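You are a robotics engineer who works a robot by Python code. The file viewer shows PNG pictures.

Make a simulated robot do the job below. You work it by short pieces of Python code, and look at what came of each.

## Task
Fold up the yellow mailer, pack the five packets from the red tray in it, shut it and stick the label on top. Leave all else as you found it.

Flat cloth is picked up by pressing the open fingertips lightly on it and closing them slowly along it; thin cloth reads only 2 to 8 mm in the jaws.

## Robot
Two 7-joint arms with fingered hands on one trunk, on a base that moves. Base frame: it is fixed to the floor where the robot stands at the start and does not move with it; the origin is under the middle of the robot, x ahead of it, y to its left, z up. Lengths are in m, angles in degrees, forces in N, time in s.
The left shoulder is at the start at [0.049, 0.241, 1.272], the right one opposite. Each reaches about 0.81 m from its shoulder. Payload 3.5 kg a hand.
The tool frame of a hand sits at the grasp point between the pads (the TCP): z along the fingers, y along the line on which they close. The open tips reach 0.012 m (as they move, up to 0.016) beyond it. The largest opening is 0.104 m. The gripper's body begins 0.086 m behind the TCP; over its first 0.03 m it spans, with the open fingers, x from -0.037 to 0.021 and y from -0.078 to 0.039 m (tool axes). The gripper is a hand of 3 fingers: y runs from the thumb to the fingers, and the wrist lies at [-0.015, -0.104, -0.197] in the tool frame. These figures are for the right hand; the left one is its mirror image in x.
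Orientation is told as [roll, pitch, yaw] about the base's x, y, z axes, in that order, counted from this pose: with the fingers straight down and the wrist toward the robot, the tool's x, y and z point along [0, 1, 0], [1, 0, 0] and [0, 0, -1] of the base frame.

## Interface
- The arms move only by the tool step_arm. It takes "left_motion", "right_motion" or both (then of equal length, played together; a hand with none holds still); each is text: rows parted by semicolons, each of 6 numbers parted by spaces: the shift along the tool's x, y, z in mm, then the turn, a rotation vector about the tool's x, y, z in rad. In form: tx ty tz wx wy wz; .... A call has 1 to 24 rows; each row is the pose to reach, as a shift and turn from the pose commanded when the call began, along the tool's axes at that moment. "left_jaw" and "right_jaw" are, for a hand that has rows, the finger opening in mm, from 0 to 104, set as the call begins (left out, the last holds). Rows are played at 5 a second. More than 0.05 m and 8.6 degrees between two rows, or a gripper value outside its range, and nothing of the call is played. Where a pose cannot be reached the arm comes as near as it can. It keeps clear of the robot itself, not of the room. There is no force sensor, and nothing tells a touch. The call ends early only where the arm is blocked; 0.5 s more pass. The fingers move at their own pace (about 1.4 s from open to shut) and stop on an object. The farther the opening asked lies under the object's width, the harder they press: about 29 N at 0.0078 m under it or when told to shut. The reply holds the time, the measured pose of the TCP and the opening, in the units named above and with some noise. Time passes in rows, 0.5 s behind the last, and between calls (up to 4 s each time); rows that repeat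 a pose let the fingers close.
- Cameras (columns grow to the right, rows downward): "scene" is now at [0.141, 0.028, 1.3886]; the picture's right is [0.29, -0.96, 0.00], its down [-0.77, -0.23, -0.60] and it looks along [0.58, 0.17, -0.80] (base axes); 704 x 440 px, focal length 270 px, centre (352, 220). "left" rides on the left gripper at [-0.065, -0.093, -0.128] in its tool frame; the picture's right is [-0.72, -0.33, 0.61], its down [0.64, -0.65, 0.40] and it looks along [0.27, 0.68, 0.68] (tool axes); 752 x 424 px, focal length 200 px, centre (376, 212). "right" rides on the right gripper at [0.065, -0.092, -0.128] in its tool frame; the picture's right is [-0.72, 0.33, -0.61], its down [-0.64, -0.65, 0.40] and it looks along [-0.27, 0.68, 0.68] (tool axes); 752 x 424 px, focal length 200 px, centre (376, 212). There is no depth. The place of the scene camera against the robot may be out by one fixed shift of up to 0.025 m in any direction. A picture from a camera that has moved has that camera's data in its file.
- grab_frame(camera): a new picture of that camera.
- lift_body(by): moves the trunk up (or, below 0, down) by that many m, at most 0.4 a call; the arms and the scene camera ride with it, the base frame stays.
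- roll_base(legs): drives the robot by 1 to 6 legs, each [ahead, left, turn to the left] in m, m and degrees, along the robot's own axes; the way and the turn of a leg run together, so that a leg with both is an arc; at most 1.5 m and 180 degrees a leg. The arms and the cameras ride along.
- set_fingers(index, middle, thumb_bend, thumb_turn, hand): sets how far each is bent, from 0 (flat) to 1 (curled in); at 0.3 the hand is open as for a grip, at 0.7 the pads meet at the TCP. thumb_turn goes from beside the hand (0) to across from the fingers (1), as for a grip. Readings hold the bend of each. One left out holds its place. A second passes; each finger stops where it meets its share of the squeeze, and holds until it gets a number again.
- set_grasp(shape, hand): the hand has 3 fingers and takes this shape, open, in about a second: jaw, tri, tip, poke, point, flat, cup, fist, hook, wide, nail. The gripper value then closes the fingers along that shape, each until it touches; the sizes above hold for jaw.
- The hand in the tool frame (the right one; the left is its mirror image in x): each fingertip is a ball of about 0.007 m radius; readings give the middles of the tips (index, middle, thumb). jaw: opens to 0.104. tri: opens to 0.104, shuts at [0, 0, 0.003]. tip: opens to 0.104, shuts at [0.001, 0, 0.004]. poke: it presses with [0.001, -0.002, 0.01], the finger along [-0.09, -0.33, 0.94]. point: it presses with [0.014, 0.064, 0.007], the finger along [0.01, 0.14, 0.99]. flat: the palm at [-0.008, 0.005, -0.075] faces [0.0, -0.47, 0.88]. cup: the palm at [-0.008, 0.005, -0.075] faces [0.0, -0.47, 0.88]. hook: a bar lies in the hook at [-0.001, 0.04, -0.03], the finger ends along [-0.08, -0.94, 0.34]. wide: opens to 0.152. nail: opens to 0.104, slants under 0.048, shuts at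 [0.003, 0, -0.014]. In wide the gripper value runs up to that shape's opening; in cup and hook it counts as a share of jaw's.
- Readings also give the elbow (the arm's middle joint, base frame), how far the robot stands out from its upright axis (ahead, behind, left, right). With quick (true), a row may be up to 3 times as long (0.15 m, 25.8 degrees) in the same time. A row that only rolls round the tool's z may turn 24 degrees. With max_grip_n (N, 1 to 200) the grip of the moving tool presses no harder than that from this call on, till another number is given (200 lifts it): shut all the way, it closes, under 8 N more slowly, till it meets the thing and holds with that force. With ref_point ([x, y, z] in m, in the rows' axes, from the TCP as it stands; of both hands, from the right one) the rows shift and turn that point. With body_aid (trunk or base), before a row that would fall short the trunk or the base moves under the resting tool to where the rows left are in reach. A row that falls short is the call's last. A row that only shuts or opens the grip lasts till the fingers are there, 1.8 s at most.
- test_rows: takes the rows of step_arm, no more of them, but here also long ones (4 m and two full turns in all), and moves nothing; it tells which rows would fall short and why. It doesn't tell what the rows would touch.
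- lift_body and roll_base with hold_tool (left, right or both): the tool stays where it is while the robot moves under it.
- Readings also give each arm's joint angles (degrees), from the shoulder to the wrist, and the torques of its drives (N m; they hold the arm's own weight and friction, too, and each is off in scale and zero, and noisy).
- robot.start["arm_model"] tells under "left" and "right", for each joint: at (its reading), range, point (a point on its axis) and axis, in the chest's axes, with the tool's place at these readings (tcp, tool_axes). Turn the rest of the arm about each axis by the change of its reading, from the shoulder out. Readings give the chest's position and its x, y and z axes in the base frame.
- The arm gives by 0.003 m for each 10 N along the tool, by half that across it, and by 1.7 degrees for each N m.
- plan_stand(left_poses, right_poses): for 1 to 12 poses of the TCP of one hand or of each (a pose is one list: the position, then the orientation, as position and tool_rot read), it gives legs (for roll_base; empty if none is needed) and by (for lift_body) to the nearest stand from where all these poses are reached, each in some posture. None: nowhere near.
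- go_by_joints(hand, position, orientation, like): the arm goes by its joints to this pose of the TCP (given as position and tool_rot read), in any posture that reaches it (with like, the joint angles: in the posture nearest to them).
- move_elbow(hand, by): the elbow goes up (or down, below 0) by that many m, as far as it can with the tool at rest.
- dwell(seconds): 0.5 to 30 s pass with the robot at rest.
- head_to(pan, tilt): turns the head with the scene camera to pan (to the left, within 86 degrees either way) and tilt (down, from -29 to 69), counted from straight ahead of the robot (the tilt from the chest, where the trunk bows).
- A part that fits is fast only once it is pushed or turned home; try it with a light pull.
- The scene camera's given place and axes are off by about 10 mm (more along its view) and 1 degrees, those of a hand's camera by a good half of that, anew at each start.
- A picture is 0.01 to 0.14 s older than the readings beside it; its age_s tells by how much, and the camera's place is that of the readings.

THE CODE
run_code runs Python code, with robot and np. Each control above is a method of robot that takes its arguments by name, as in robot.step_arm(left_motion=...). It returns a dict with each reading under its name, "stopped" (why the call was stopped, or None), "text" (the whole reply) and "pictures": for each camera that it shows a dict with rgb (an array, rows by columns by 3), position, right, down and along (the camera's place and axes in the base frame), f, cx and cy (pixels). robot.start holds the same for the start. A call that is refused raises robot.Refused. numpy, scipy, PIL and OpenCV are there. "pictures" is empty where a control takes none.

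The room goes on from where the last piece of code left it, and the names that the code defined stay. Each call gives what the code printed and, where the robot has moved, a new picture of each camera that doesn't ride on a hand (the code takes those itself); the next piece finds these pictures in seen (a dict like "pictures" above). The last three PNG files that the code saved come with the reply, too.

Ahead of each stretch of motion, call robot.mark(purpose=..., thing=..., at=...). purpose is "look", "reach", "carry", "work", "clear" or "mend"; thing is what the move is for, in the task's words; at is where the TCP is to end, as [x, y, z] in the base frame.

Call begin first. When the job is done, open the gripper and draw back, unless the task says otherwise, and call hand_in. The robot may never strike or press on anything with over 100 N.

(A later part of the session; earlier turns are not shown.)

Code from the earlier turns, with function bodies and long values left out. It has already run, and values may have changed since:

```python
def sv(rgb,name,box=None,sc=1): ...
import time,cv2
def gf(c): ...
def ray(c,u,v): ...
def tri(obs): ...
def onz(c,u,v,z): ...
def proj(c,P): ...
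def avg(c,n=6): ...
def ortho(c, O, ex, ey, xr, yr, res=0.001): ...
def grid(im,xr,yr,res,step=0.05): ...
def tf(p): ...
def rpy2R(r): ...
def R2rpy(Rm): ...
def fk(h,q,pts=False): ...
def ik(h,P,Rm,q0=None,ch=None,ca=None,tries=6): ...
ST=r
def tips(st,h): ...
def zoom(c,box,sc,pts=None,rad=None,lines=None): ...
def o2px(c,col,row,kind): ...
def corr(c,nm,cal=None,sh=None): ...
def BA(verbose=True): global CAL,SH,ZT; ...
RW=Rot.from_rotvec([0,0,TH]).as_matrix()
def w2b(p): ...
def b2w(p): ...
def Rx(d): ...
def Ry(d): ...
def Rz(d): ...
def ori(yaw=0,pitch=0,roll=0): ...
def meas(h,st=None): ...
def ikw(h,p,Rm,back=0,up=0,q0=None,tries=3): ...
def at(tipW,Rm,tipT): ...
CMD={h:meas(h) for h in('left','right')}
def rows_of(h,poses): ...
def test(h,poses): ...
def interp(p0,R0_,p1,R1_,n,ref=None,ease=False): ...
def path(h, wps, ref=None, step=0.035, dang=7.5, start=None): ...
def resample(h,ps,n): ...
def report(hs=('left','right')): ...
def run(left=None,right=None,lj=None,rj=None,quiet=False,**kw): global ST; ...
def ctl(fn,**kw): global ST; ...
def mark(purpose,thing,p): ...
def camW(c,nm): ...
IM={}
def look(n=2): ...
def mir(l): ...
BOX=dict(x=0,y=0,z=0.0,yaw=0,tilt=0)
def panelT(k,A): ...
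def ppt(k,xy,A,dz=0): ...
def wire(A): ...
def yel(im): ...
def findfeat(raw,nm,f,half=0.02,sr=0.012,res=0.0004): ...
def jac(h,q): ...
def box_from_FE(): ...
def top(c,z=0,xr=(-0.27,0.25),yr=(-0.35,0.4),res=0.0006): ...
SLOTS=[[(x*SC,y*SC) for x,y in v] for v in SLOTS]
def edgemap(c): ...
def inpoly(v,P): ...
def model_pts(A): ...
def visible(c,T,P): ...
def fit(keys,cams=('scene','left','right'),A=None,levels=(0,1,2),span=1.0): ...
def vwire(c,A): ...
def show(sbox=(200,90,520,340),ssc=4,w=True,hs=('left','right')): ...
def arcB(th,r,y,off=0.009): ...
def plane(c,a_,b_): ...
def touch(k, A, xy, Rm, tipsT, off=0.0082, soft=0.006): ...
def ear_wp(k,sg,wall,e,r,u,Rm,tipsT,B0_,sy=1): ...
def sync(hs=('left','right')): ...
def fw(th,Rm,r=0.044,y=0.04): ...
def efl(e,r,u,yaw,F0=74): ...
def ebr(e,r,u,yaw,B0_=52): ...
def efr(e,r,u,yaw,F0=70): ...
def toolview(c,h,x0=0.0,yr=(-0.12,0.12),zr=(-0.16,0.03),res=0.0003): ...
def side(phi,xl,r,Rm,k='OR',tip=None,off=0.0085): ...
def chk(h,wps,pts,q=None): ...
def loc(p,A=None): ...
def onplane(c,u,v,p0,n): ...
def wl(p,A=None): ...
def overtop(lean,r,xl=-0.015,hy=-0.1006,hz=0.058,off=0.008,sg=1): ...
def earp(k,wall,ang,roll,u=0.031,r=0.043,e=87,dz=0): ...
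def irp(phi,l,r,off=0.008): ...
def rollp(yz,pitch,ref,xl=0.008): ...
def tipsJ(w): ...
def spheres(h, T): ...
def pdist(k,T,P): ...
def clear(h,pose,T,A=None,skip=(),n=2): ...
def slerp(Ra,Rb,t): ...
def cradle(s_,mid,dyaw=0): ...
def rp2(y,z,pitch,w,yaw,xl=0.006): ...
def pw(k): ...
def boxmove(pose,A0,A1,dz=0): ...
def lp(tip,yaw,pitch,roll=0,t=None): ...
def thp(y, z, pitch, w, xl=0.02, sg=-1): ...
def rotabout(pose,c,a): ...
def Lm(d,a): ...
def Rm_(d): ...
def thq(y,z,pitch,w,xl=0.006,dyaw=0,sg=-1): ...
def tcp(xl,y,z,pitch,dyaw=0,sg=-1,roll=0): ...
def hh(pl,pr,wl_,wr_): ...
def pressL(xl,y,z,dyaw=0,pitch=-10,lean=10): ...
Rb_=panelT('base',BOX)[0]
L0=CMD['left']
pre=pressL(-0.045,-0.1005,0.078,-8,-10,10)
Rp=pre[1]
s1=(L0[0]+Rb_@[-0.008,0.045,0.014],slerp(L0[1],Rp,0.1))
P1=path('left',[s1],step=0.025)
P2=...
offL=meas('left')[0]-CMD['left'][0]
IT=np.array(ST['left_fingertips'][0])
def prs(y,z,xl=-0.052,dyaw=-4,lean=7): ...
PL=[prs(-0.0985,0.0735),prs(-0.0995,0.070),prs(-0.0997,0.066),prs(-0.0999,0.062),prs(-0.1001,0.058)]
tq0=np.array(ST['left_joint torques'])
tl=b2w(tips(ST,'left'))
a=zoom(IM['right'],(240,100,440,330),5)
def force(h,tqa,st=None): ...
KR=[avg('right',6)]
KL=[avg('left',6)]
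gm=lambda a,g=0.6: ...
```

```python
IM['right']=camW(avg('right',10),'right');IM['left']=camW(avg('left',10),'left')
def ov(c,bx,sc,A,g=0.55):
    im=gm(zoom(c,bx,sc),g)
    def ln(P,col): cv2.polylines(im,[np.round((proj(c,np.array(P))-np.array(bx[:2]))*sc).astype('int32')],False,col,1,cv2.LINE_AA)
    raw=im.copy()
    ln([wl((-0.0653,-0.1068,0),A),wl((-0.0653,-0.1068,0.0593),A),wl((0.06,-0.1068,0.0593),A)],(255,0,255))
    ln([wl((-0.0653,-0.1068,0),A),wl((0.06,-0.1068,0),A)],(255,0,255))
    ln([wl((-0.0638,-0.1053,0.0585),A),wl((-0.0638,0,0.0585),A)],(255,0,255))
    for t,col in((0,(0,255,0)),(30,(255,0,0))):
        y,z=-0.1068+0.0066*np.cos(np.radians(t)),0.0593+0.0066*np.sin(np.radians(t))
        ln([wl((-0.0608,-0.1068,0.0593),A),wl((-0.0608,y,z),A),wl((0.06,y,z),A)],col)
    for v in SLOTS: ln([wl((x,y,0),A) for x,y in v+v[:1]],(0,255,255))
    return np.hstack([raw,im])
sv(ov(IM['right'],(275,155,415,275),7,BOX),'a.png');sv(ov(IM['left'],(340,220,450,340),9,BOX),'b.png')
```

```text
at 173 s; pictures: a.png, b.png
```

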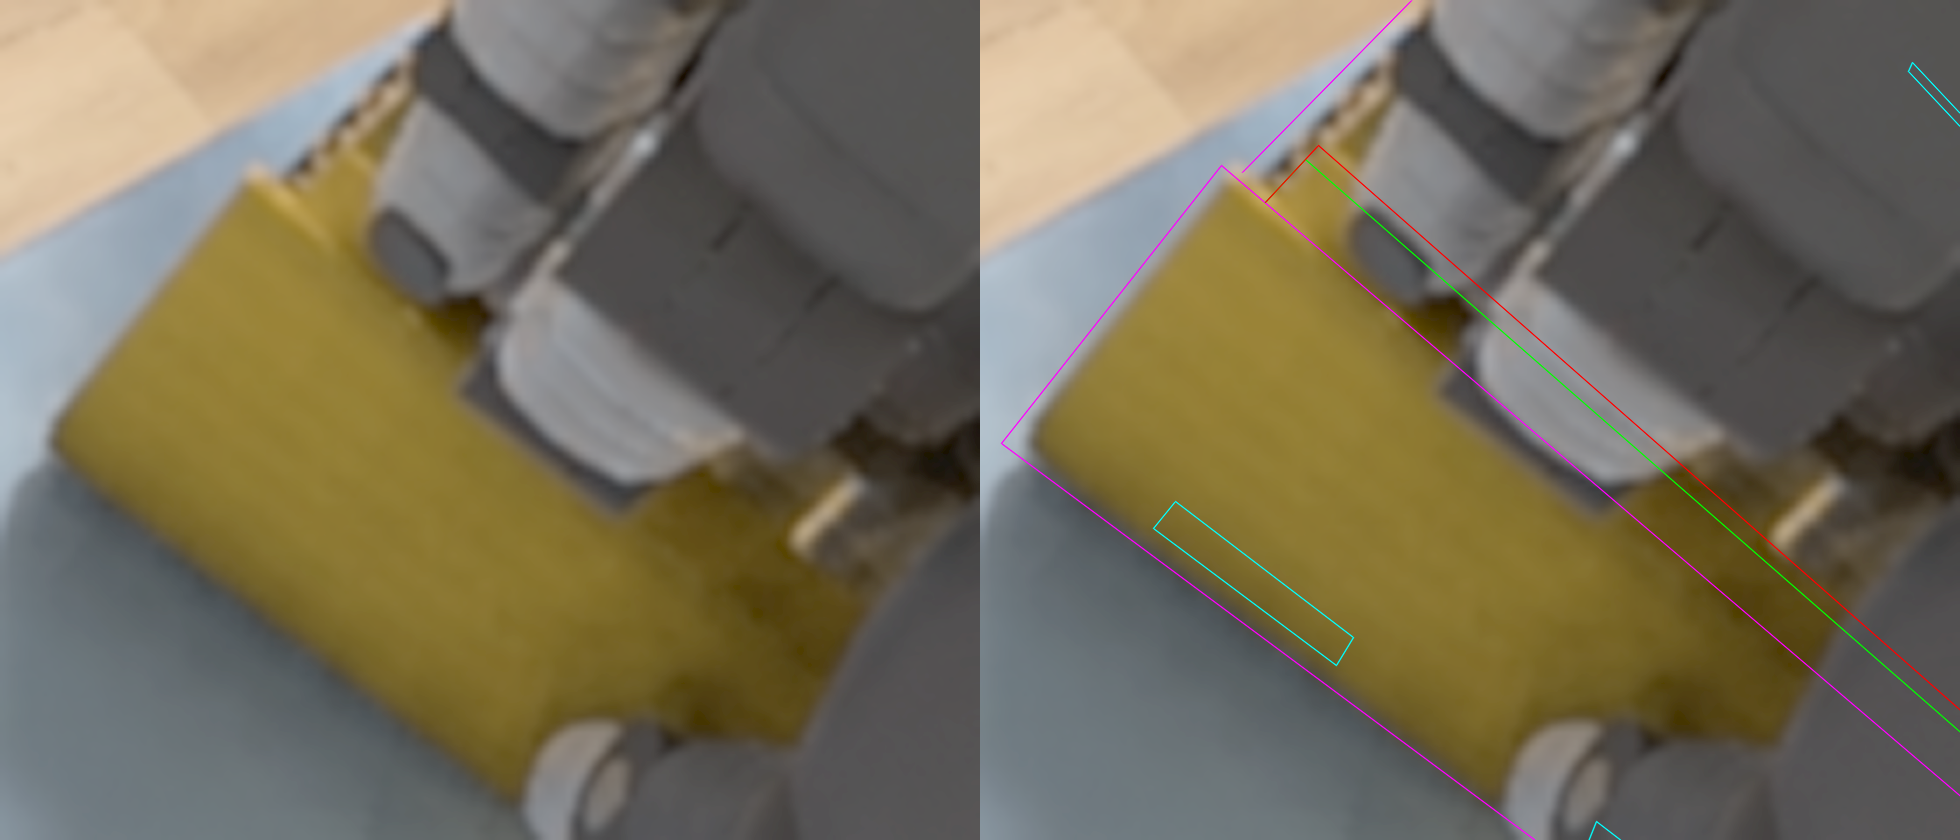

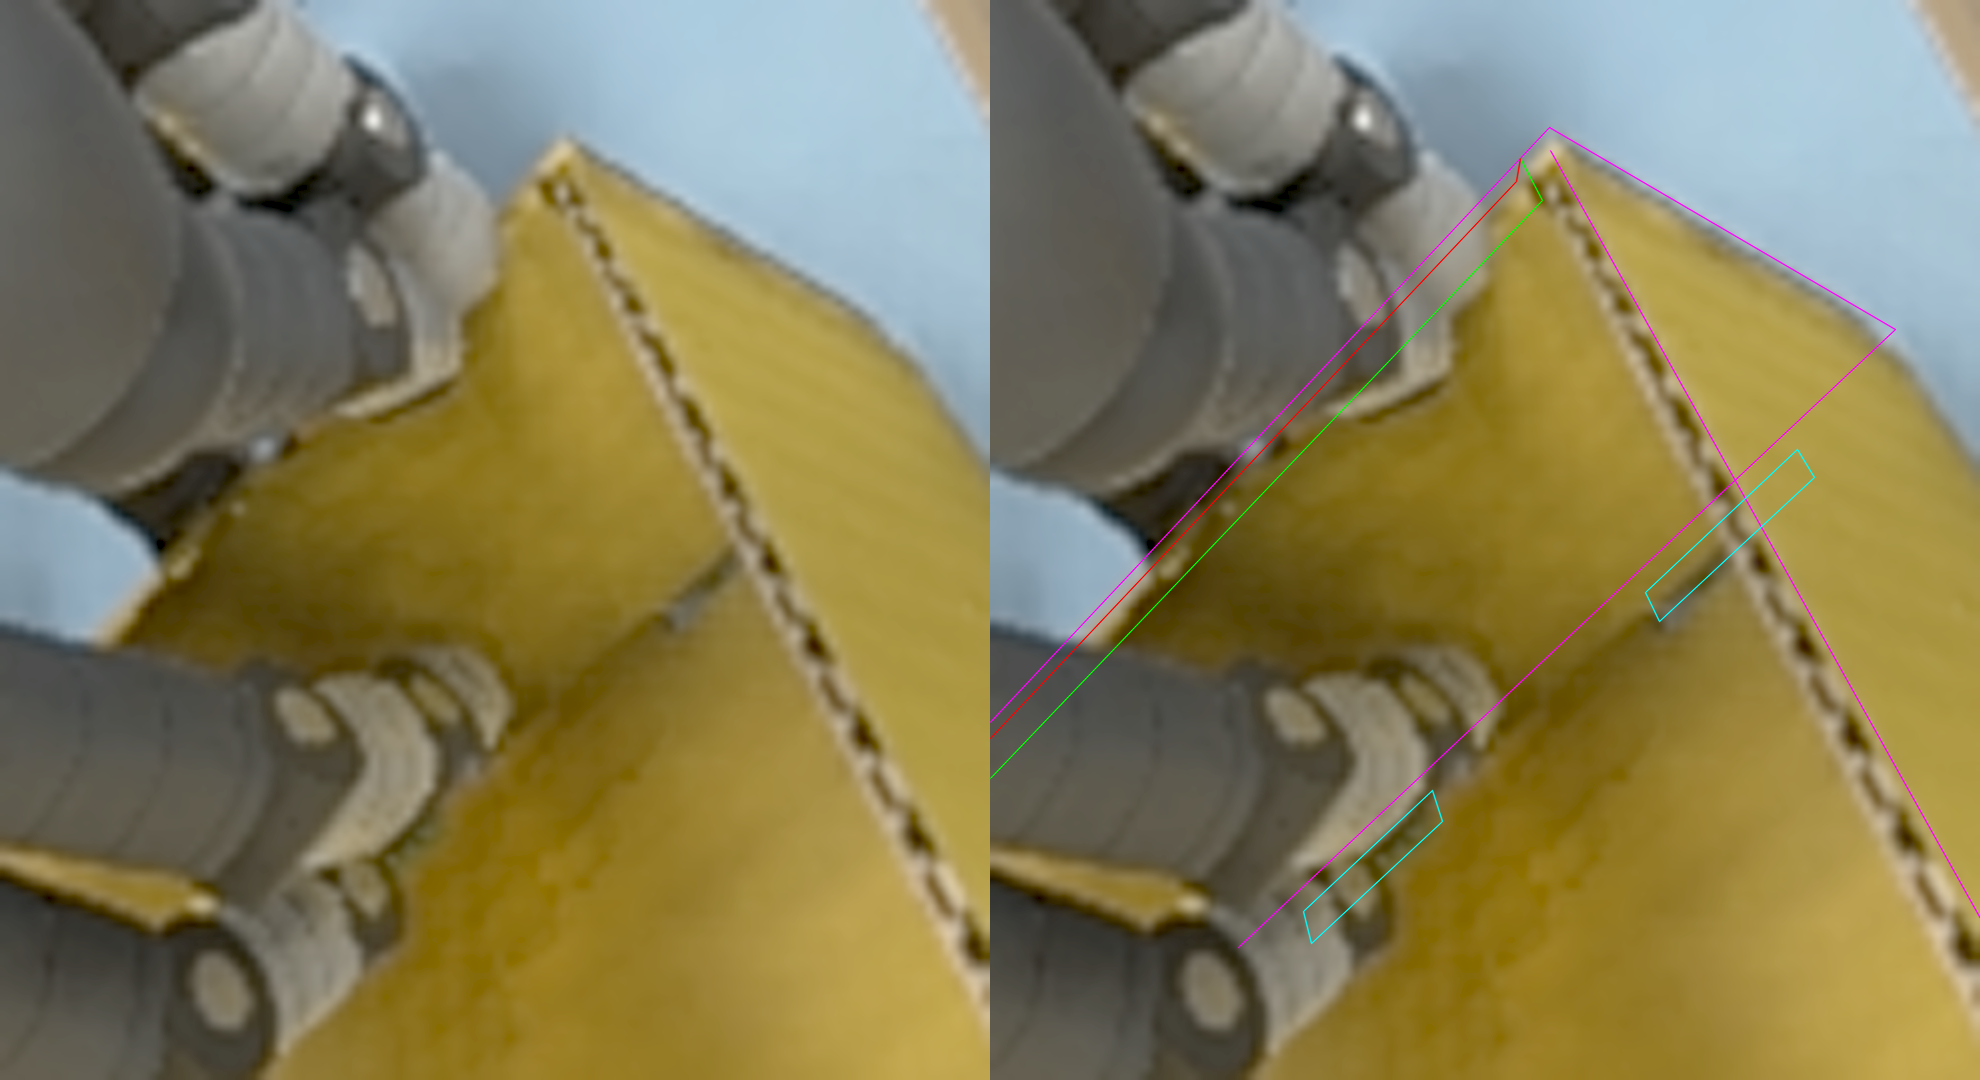

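```python
KR.append(avg('right',4));KL.append(avg('left',4))
Ru=(CMD['right'][0]+[0,0,0.003],CMD['right'][1])
run(right=[CMD['right'],Ru],rj=22);report(('left',));print('F',force('left',tq0))
KR.append(avg('right',8));KL.append(avg('left',8))
for h in('left','right'): print([loc(p).round(4) for p in b2w(tips(ST,h))])
sv(np.hstack([gm(zoom(c,(275,155,415,275),7)) for c in KR[-2:]]),'a.png')
sv(np.hstack([gm(zoom(c,(340,220,450,340),9)) for c in KL[-2:]]),'b.png')
```

```text
t 174.9
right p [-0.051  -0.1288  0.025 ] err mm [-0.5 -0.3  2. ] deg [-0.1 -0.   0. ] w 0.0236 bend [0.6, 0.6, 0.61, 1.0] 
   q [51.1, 28.4, -61.1, 66.2, 90.8, -68.0, -78.4] tq [13.94, 1.68, 3.9, 3.75, 0.29, 0.13, 0.13] 
   tips [[-0.0591, -0.1114, 0.02], [-0.0437, -0.1067, 0.0208], [-0.0475, -0.1481, 0.0217]]
left p [-0.1001 -0.1361  0.0709] err mm [-0.2 -0.4 11.8] deg [-1.5  0.1 -0. ] w 0.0 bend [0.7, 0.71, 0.7, 1.0] 
   q [50.8, 5.0, -73.8, 77.9, 58.3, -42.9, -26.7] tq [1.85, 2.19, -4.1, -3.16, -0.8, -1.7, -0.18] 
   tips [[-0.105, -0.1383, 0.067], [-0.0879, -0.1402, 0.0706], [-0.0971, -0.1326, 0.0675]]
F [  4.6  -8.  -28.1]
[array([-0.0506, -0.1017,  0.067 ]), array([-0.034 , -0.1065,  0.0706]), array([-0.0418, -0.0974,  0.0675])]
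[array([-0.0008, -0.0831,  0.02  ]), array([ 0.0153, -0.0811,  0.0208]), array([ 0.0044, -0.1212,  0.0217])]
at 175 s; pictures: scene, a.png, b.png
```

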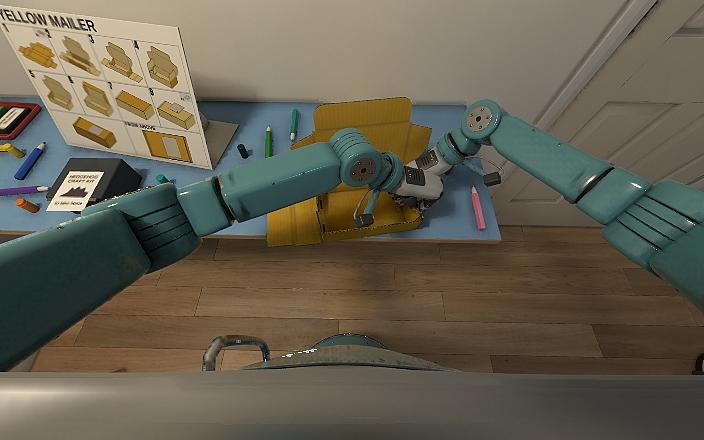

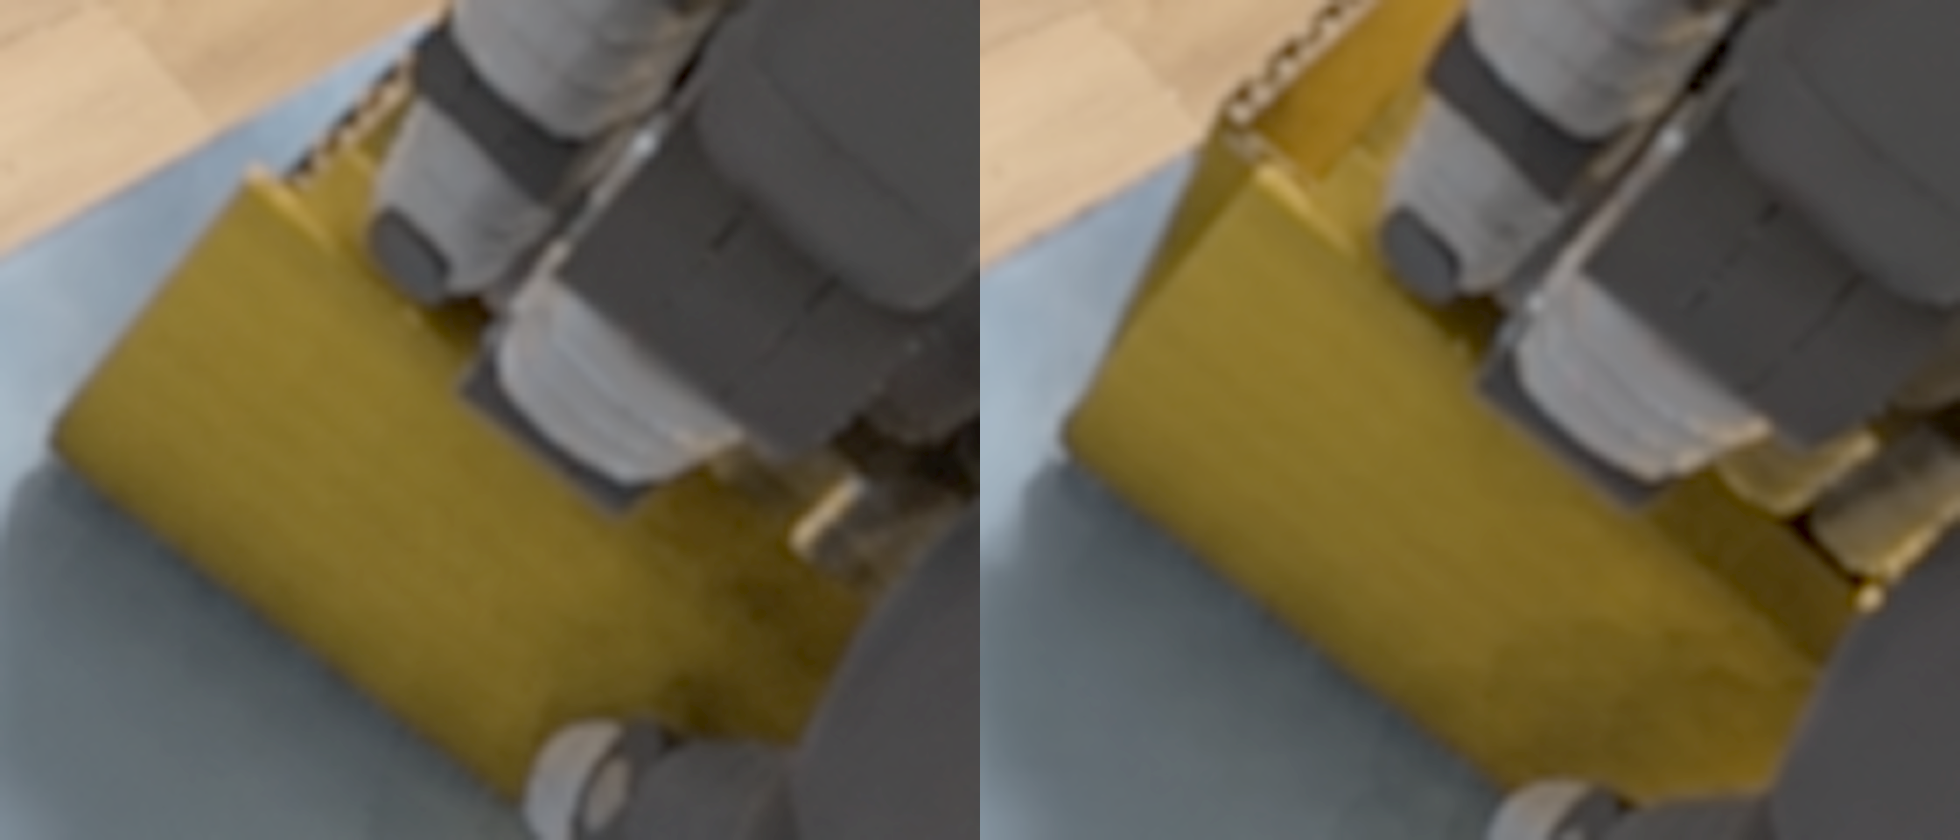

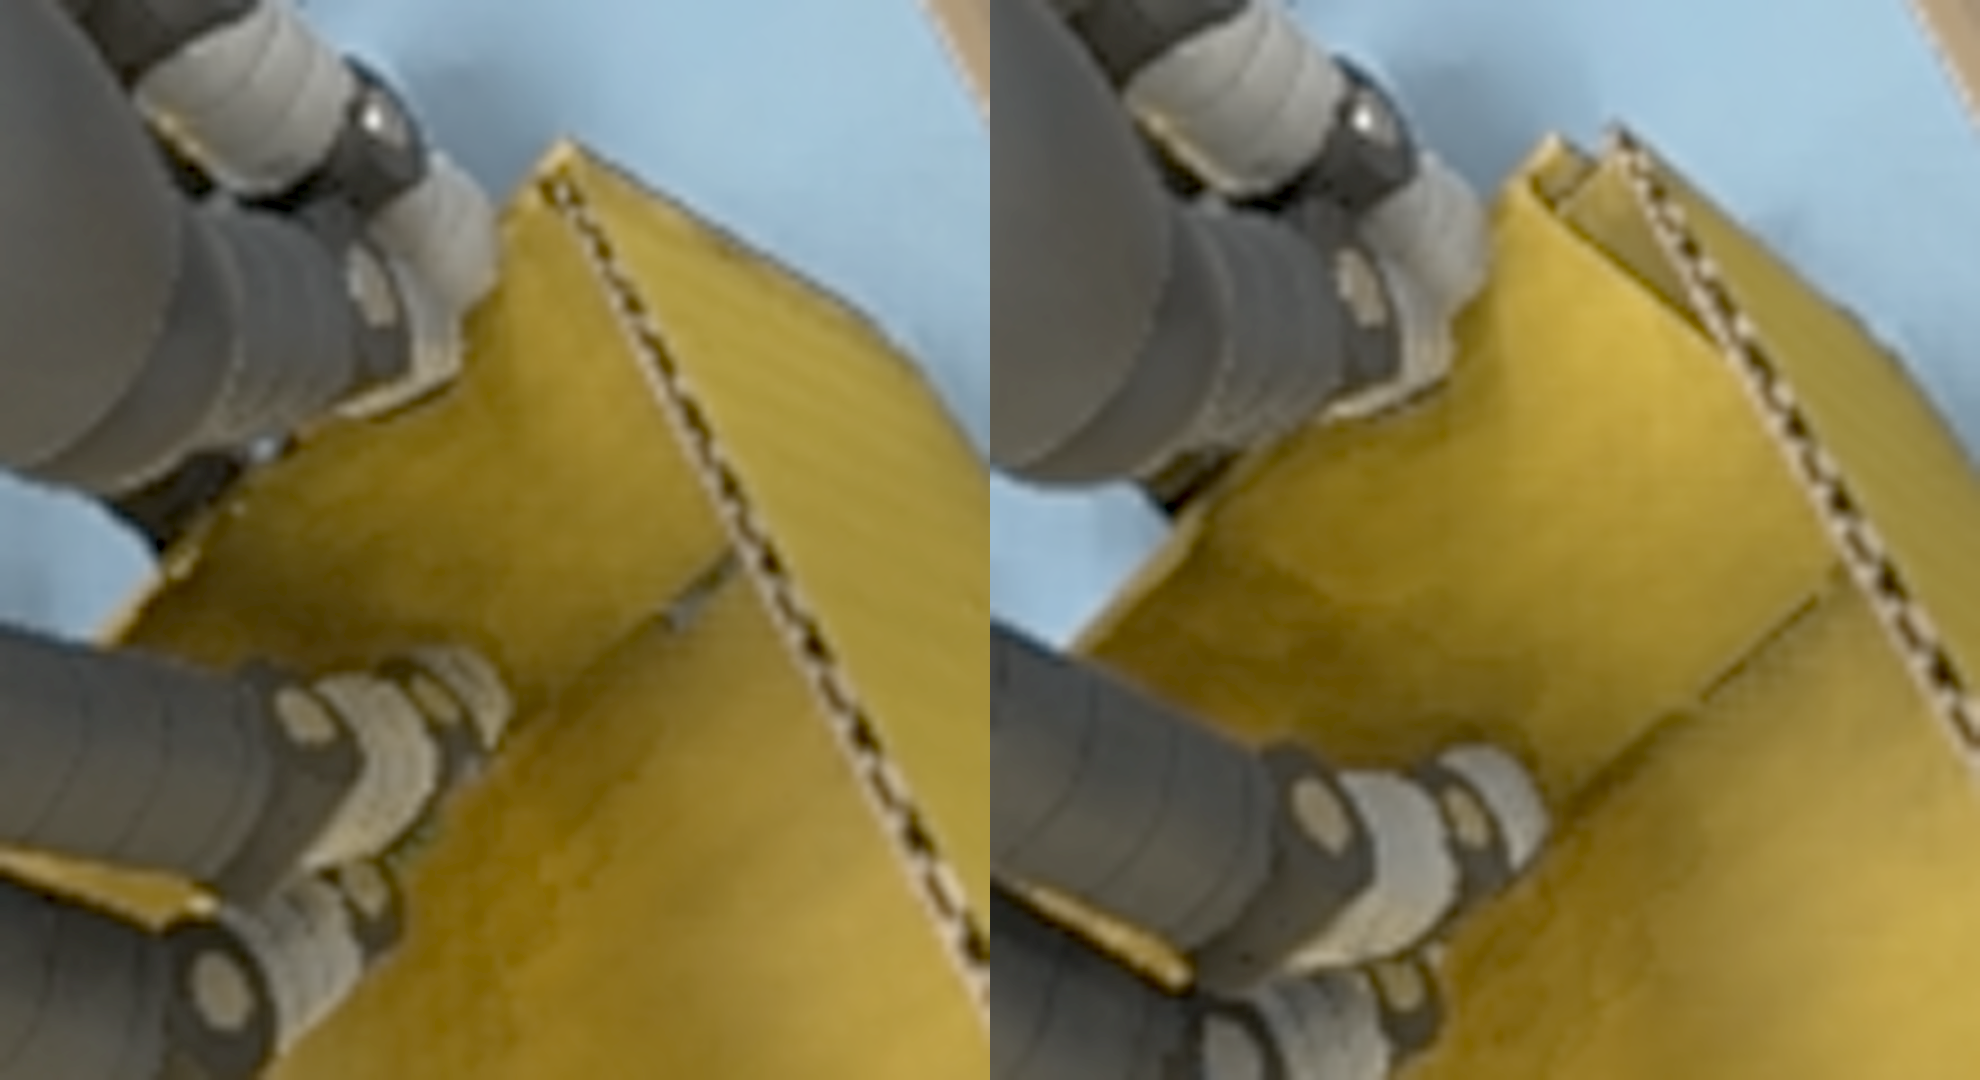

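```python
Rd=(CMD['right'][0]-[0,0,0.001],CMD['right'][1])
run(right=[CMD['right'],Rd],rj=0,max_grip_n=21)
IT=np.array([-0.0058,0.0025,0.0045])
PL=[prs(-0.0995,0.060),prs(-0.0985,0.0685,-0.052,-2,10),prs(-0.0972,0.0705,-0.051,1,15),prs(-0.0975,0.065,-0.051,1,15),prs(-0.0975,0.059,-0.051,1,15),prs(-0.0975,0.053,-0.051,1,15)]
print([hh((p[0]+offL,p[1]),meas('right'),0,6)[0] for p in PL])
run(left=PL);report(('right',));print('F',force('left',tq0))
KR.append(avg('right',8));KL.append(avg('left',8));IM['right']=camW(KR[-1],'right');IM['left']=camW(KL[-1],'left')
for h in('left','right'): print([loc(p).round(4) for p in b2w(tips(ST,h))])
print(ST['left_fingertips'],ST['right_fingertips'])
sv(ov(IM['right'],(275,155,415,275),7,BOX),'a.png');sv(ov(IM['left'],(340,220,450,340),9,BOX),'b.png')
```

```text
t 176.5
right p [-0.0496 -0.1288  0.0238] err mm [ 0.9 -0.3  1.8] deg [0. 0. 0.] w 0.0122 bend [0.69, 0.67, 0.68, 1.0] 
   q [51.2, 28.1, -61.1, 65.6, 90.8, -68.2, -78.7] tq [14.63, -0.28, 4.61, 4.58, 0.87, 0.8, 0.07] 
   tips [[-0.0573, -0.1185, 0.0205], [-0.0407, -0.1146, 0.0222], [-0.0487, -0.1358, 0.0226]]
[16.4, 17.6, 18.5, 19.8, 21.2, 21.8]
t 178.2
left p [-0.1013 -0.1357  0.0716] err mm [-0.6 -2.  11. ] deg [-1.2 -0.1 -0.1] w 0.0 bend [0.71, 0.71, 0.7, 1.0] 
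   q [46.2, 6.4, -73.9, 86.0, 36.2, -43.0, -12.6] tq [2.6, 2.45, -1.24, -3.17, -0.32, -1.51, -0.11] 
   tips [[-0.1062, -0.1348, 0.0685], [-0.0888, -0.1388, 0.073], [-0.098, -0.1299, 0.0688]]
right p [-0.0491 -0.1278  0.0237] err mm [1.4 0.7 1.7] deg [ 0.1 -0.1 -0.1] w 0.0113 bend [0.68, 0.67, 0.68, 1.0] 
   q [51.3, 28.0, -61.1, 65.4, 90.8, -68.0, -78.8] tq [12.69, 1.07, 3.41, 4.37, 0.84, -0.43, 0.24] 
   tips [[-0.0559, -0.1181, 0.0208], [-0.0403, -0.1139, 0.0211], [-0.0482, -0.1348, 0.0225]]
F [  6.7  -8.6 -25.6]
[array([-0.0512, -0.098 ,  0.0685]), array([-0.0347, -0.1048,  0.073 ]), array([-0.0422, -0.0945,  0.0688])]
[array([ 0.0013, -0.0902,  0.0208]), array([ 0.0173, -0.0887,  0.0211]), array([ 0.006 , -0.1079,  0.0225])]
[[-0.0053, -0.0021, 0.0014], [0.0116, 0.005, 0.0027], [0.0035, -0.0057, 0.0028]] [[0.0051, 0.0107, 0.0029], [-0.0109, 0.0123, 0.0026], [0.0003, -0.007, 0.0012]]
at 181 s; pictures: scene, a.png, b.png
```

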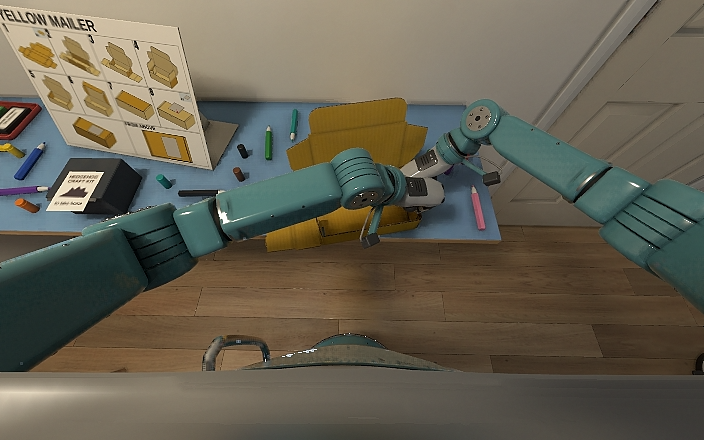

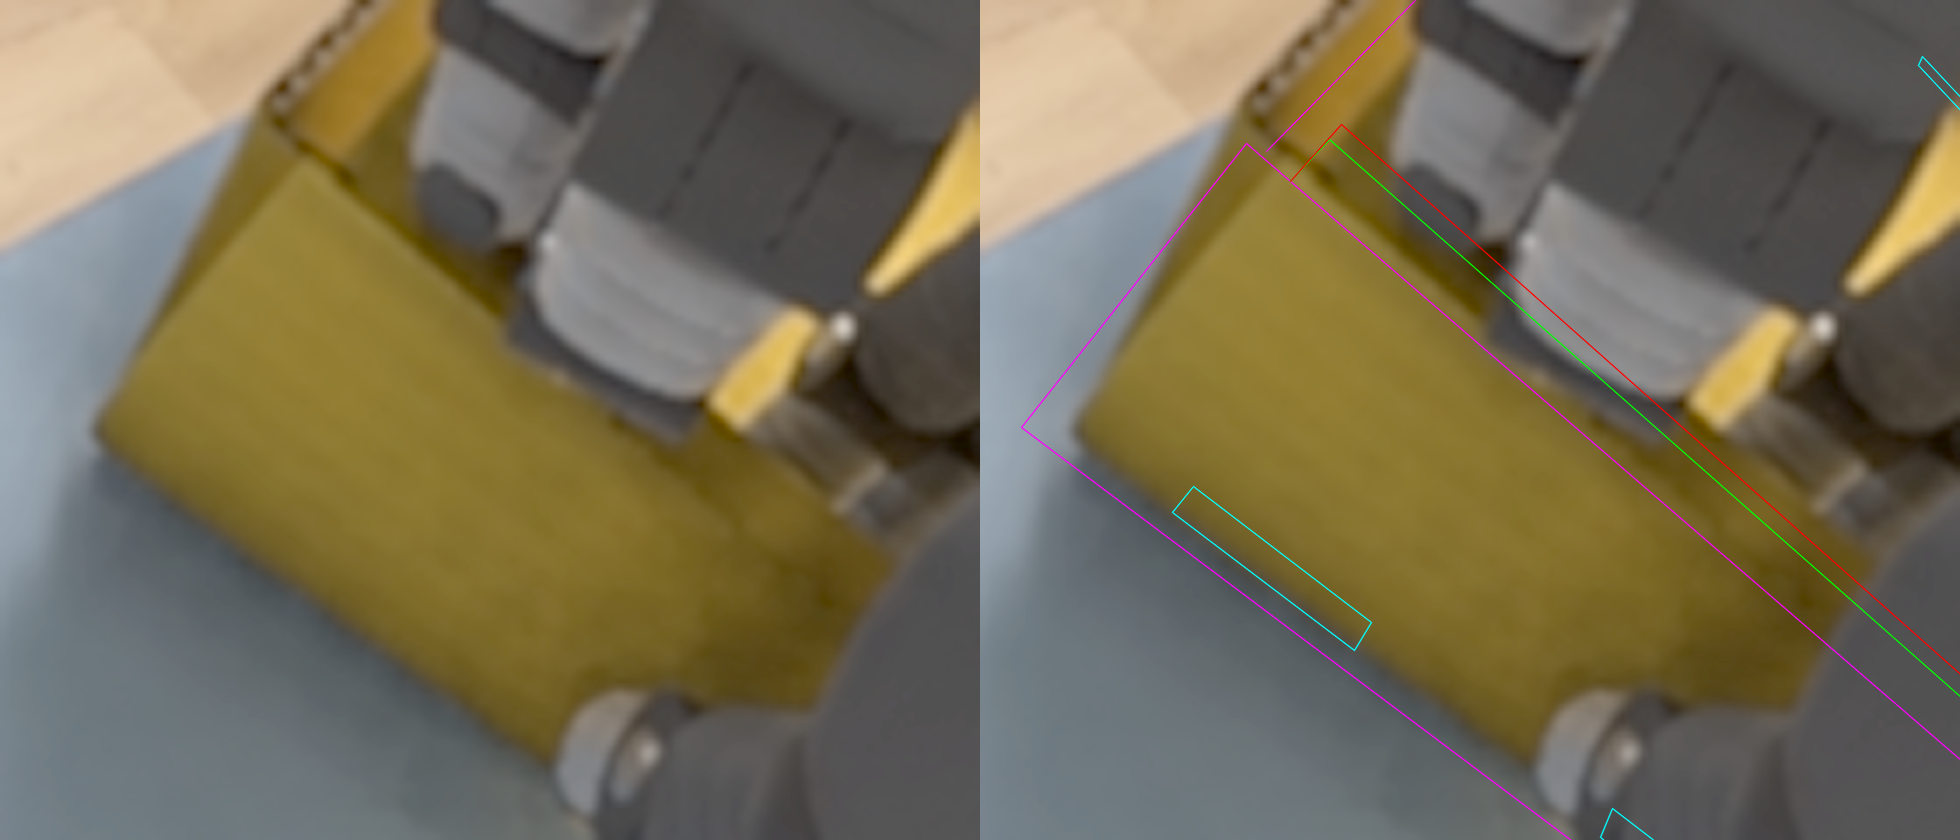

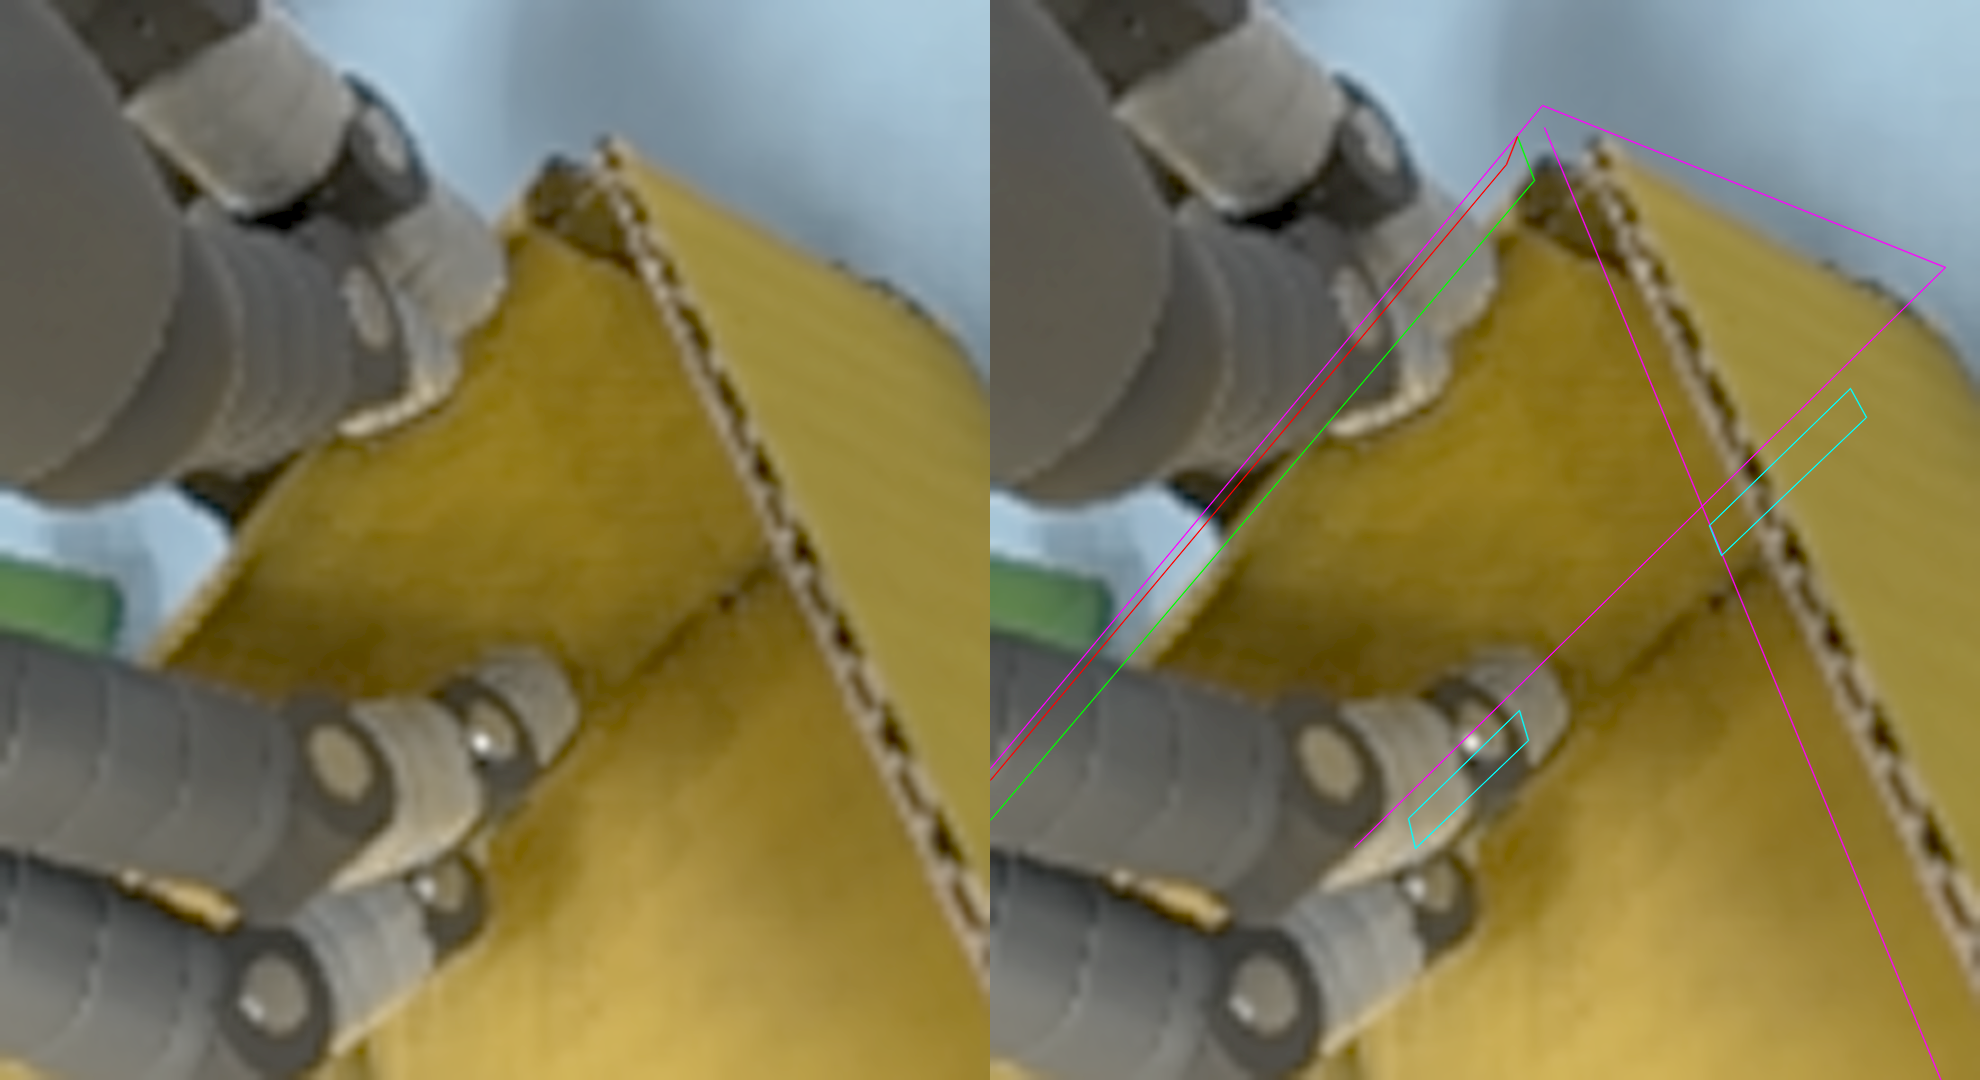

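```python
look(3)
c=wl((0.002,0.0035,0));BOX.update(x=c[0],y=c[1],F=83,B=82,lid=-3,SR=68,IR=114)
fit(['x','y','yaw','B','F','lid'],cams=('left','right'),span=0.8)
for h in('left','right'): print([loc(p).round(4) for p in b2w(tips(ST,h))])
sv(ov(IM['right'],(275,155,415,275),7,BOX),'a.png');sv(ov(IM['left'],(340,220,450,340),9,BOX),'b.png')
sv(zoom(IM['left'],(150,0,752,424),2.4,lines=vwire(IM['left'],BOX)),'c.png')
def prt(y,z,xl=-0.043,dyaw=0,lean=10,w=24,pitch=-3):
    Rm=Rz(BOX['yaw'])@Ry(-lean)@ori(-90+dyaw,pitch);return (at(wl((xl,y,z)),Rm,(0,-(w/2000+0.0075),0.003)),Rm)
for w in(16,24):
  for ln in(5,10):
    for dy in(0,-10):
      p=prt(-0.0995,0.067,dyaw=dy,lean=ln,w=w);print(w,ln,dy,hh(p,meas('right'),w,6),ikw('left',*p)[1].round(0))
```

```text
{'x': -0.0728, 'y': -0.022, 'z': 0.0, 'yaw': 10.645, 'tilt': 0.0, 'B': 85.3, 'lid': -2.25, 'DL': 11.0, 'DR': -1.5, 'EBL': 90.85, 'EBR': 88.0, 'F': 82.1, 'EFL': 87.55, 'EFR': 88.0, 'OR': 90.0, 'SR': 68.0, 'IR': 114.0}
[array([-0.0537, -0.1047,  0.0685]), array([-0.0373, -0.1118,  0.073 ]), array([-0.0447, -0.1014,  0.0688])]
[array([-0.0011, -0.0976,  0.0208]), array([ 0.0149, -0.0963,  0.0211]), array([ 0.0033, -0.1154,  0.0225])]
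16 5 0 (5.1, 'mid', 'palm') [ 52.  -1. -72.  73.  50. -52. -17.]
16 5 -10 (9.2, 'palm', 'palm') [ 53.  -3. -70.  68.  60. -55. -33.]
16 10 0 (10.0, 'mid', 'thumb') [ 51.  -0. -74.  77.  43. -52. -13.]
16 10 -10 (15.4, 'mid', 'thumb') [ 54.  -1. -74.  73.  54. -53. -28.]
24 5 0 (4.5, 'palm', 'palm') [ 52.  -2. -72.  72.  50. -52. -17.]
24 5 -10 (9.3, 'palm', 'palm') [ 53.  -4. -70.  67.  60. -55. -33.]
24 10 0 (9.8, 'mid', 'thumb') [ 51.  -1. -74.  76.  43. -52. -13.]
24 10 -10 (16.5, 'thumb', 'palm') [ 54.  -2. -74.  72.  54. -53. -28.]
at 185 s; pictures: a.png, b.png, c.png
```

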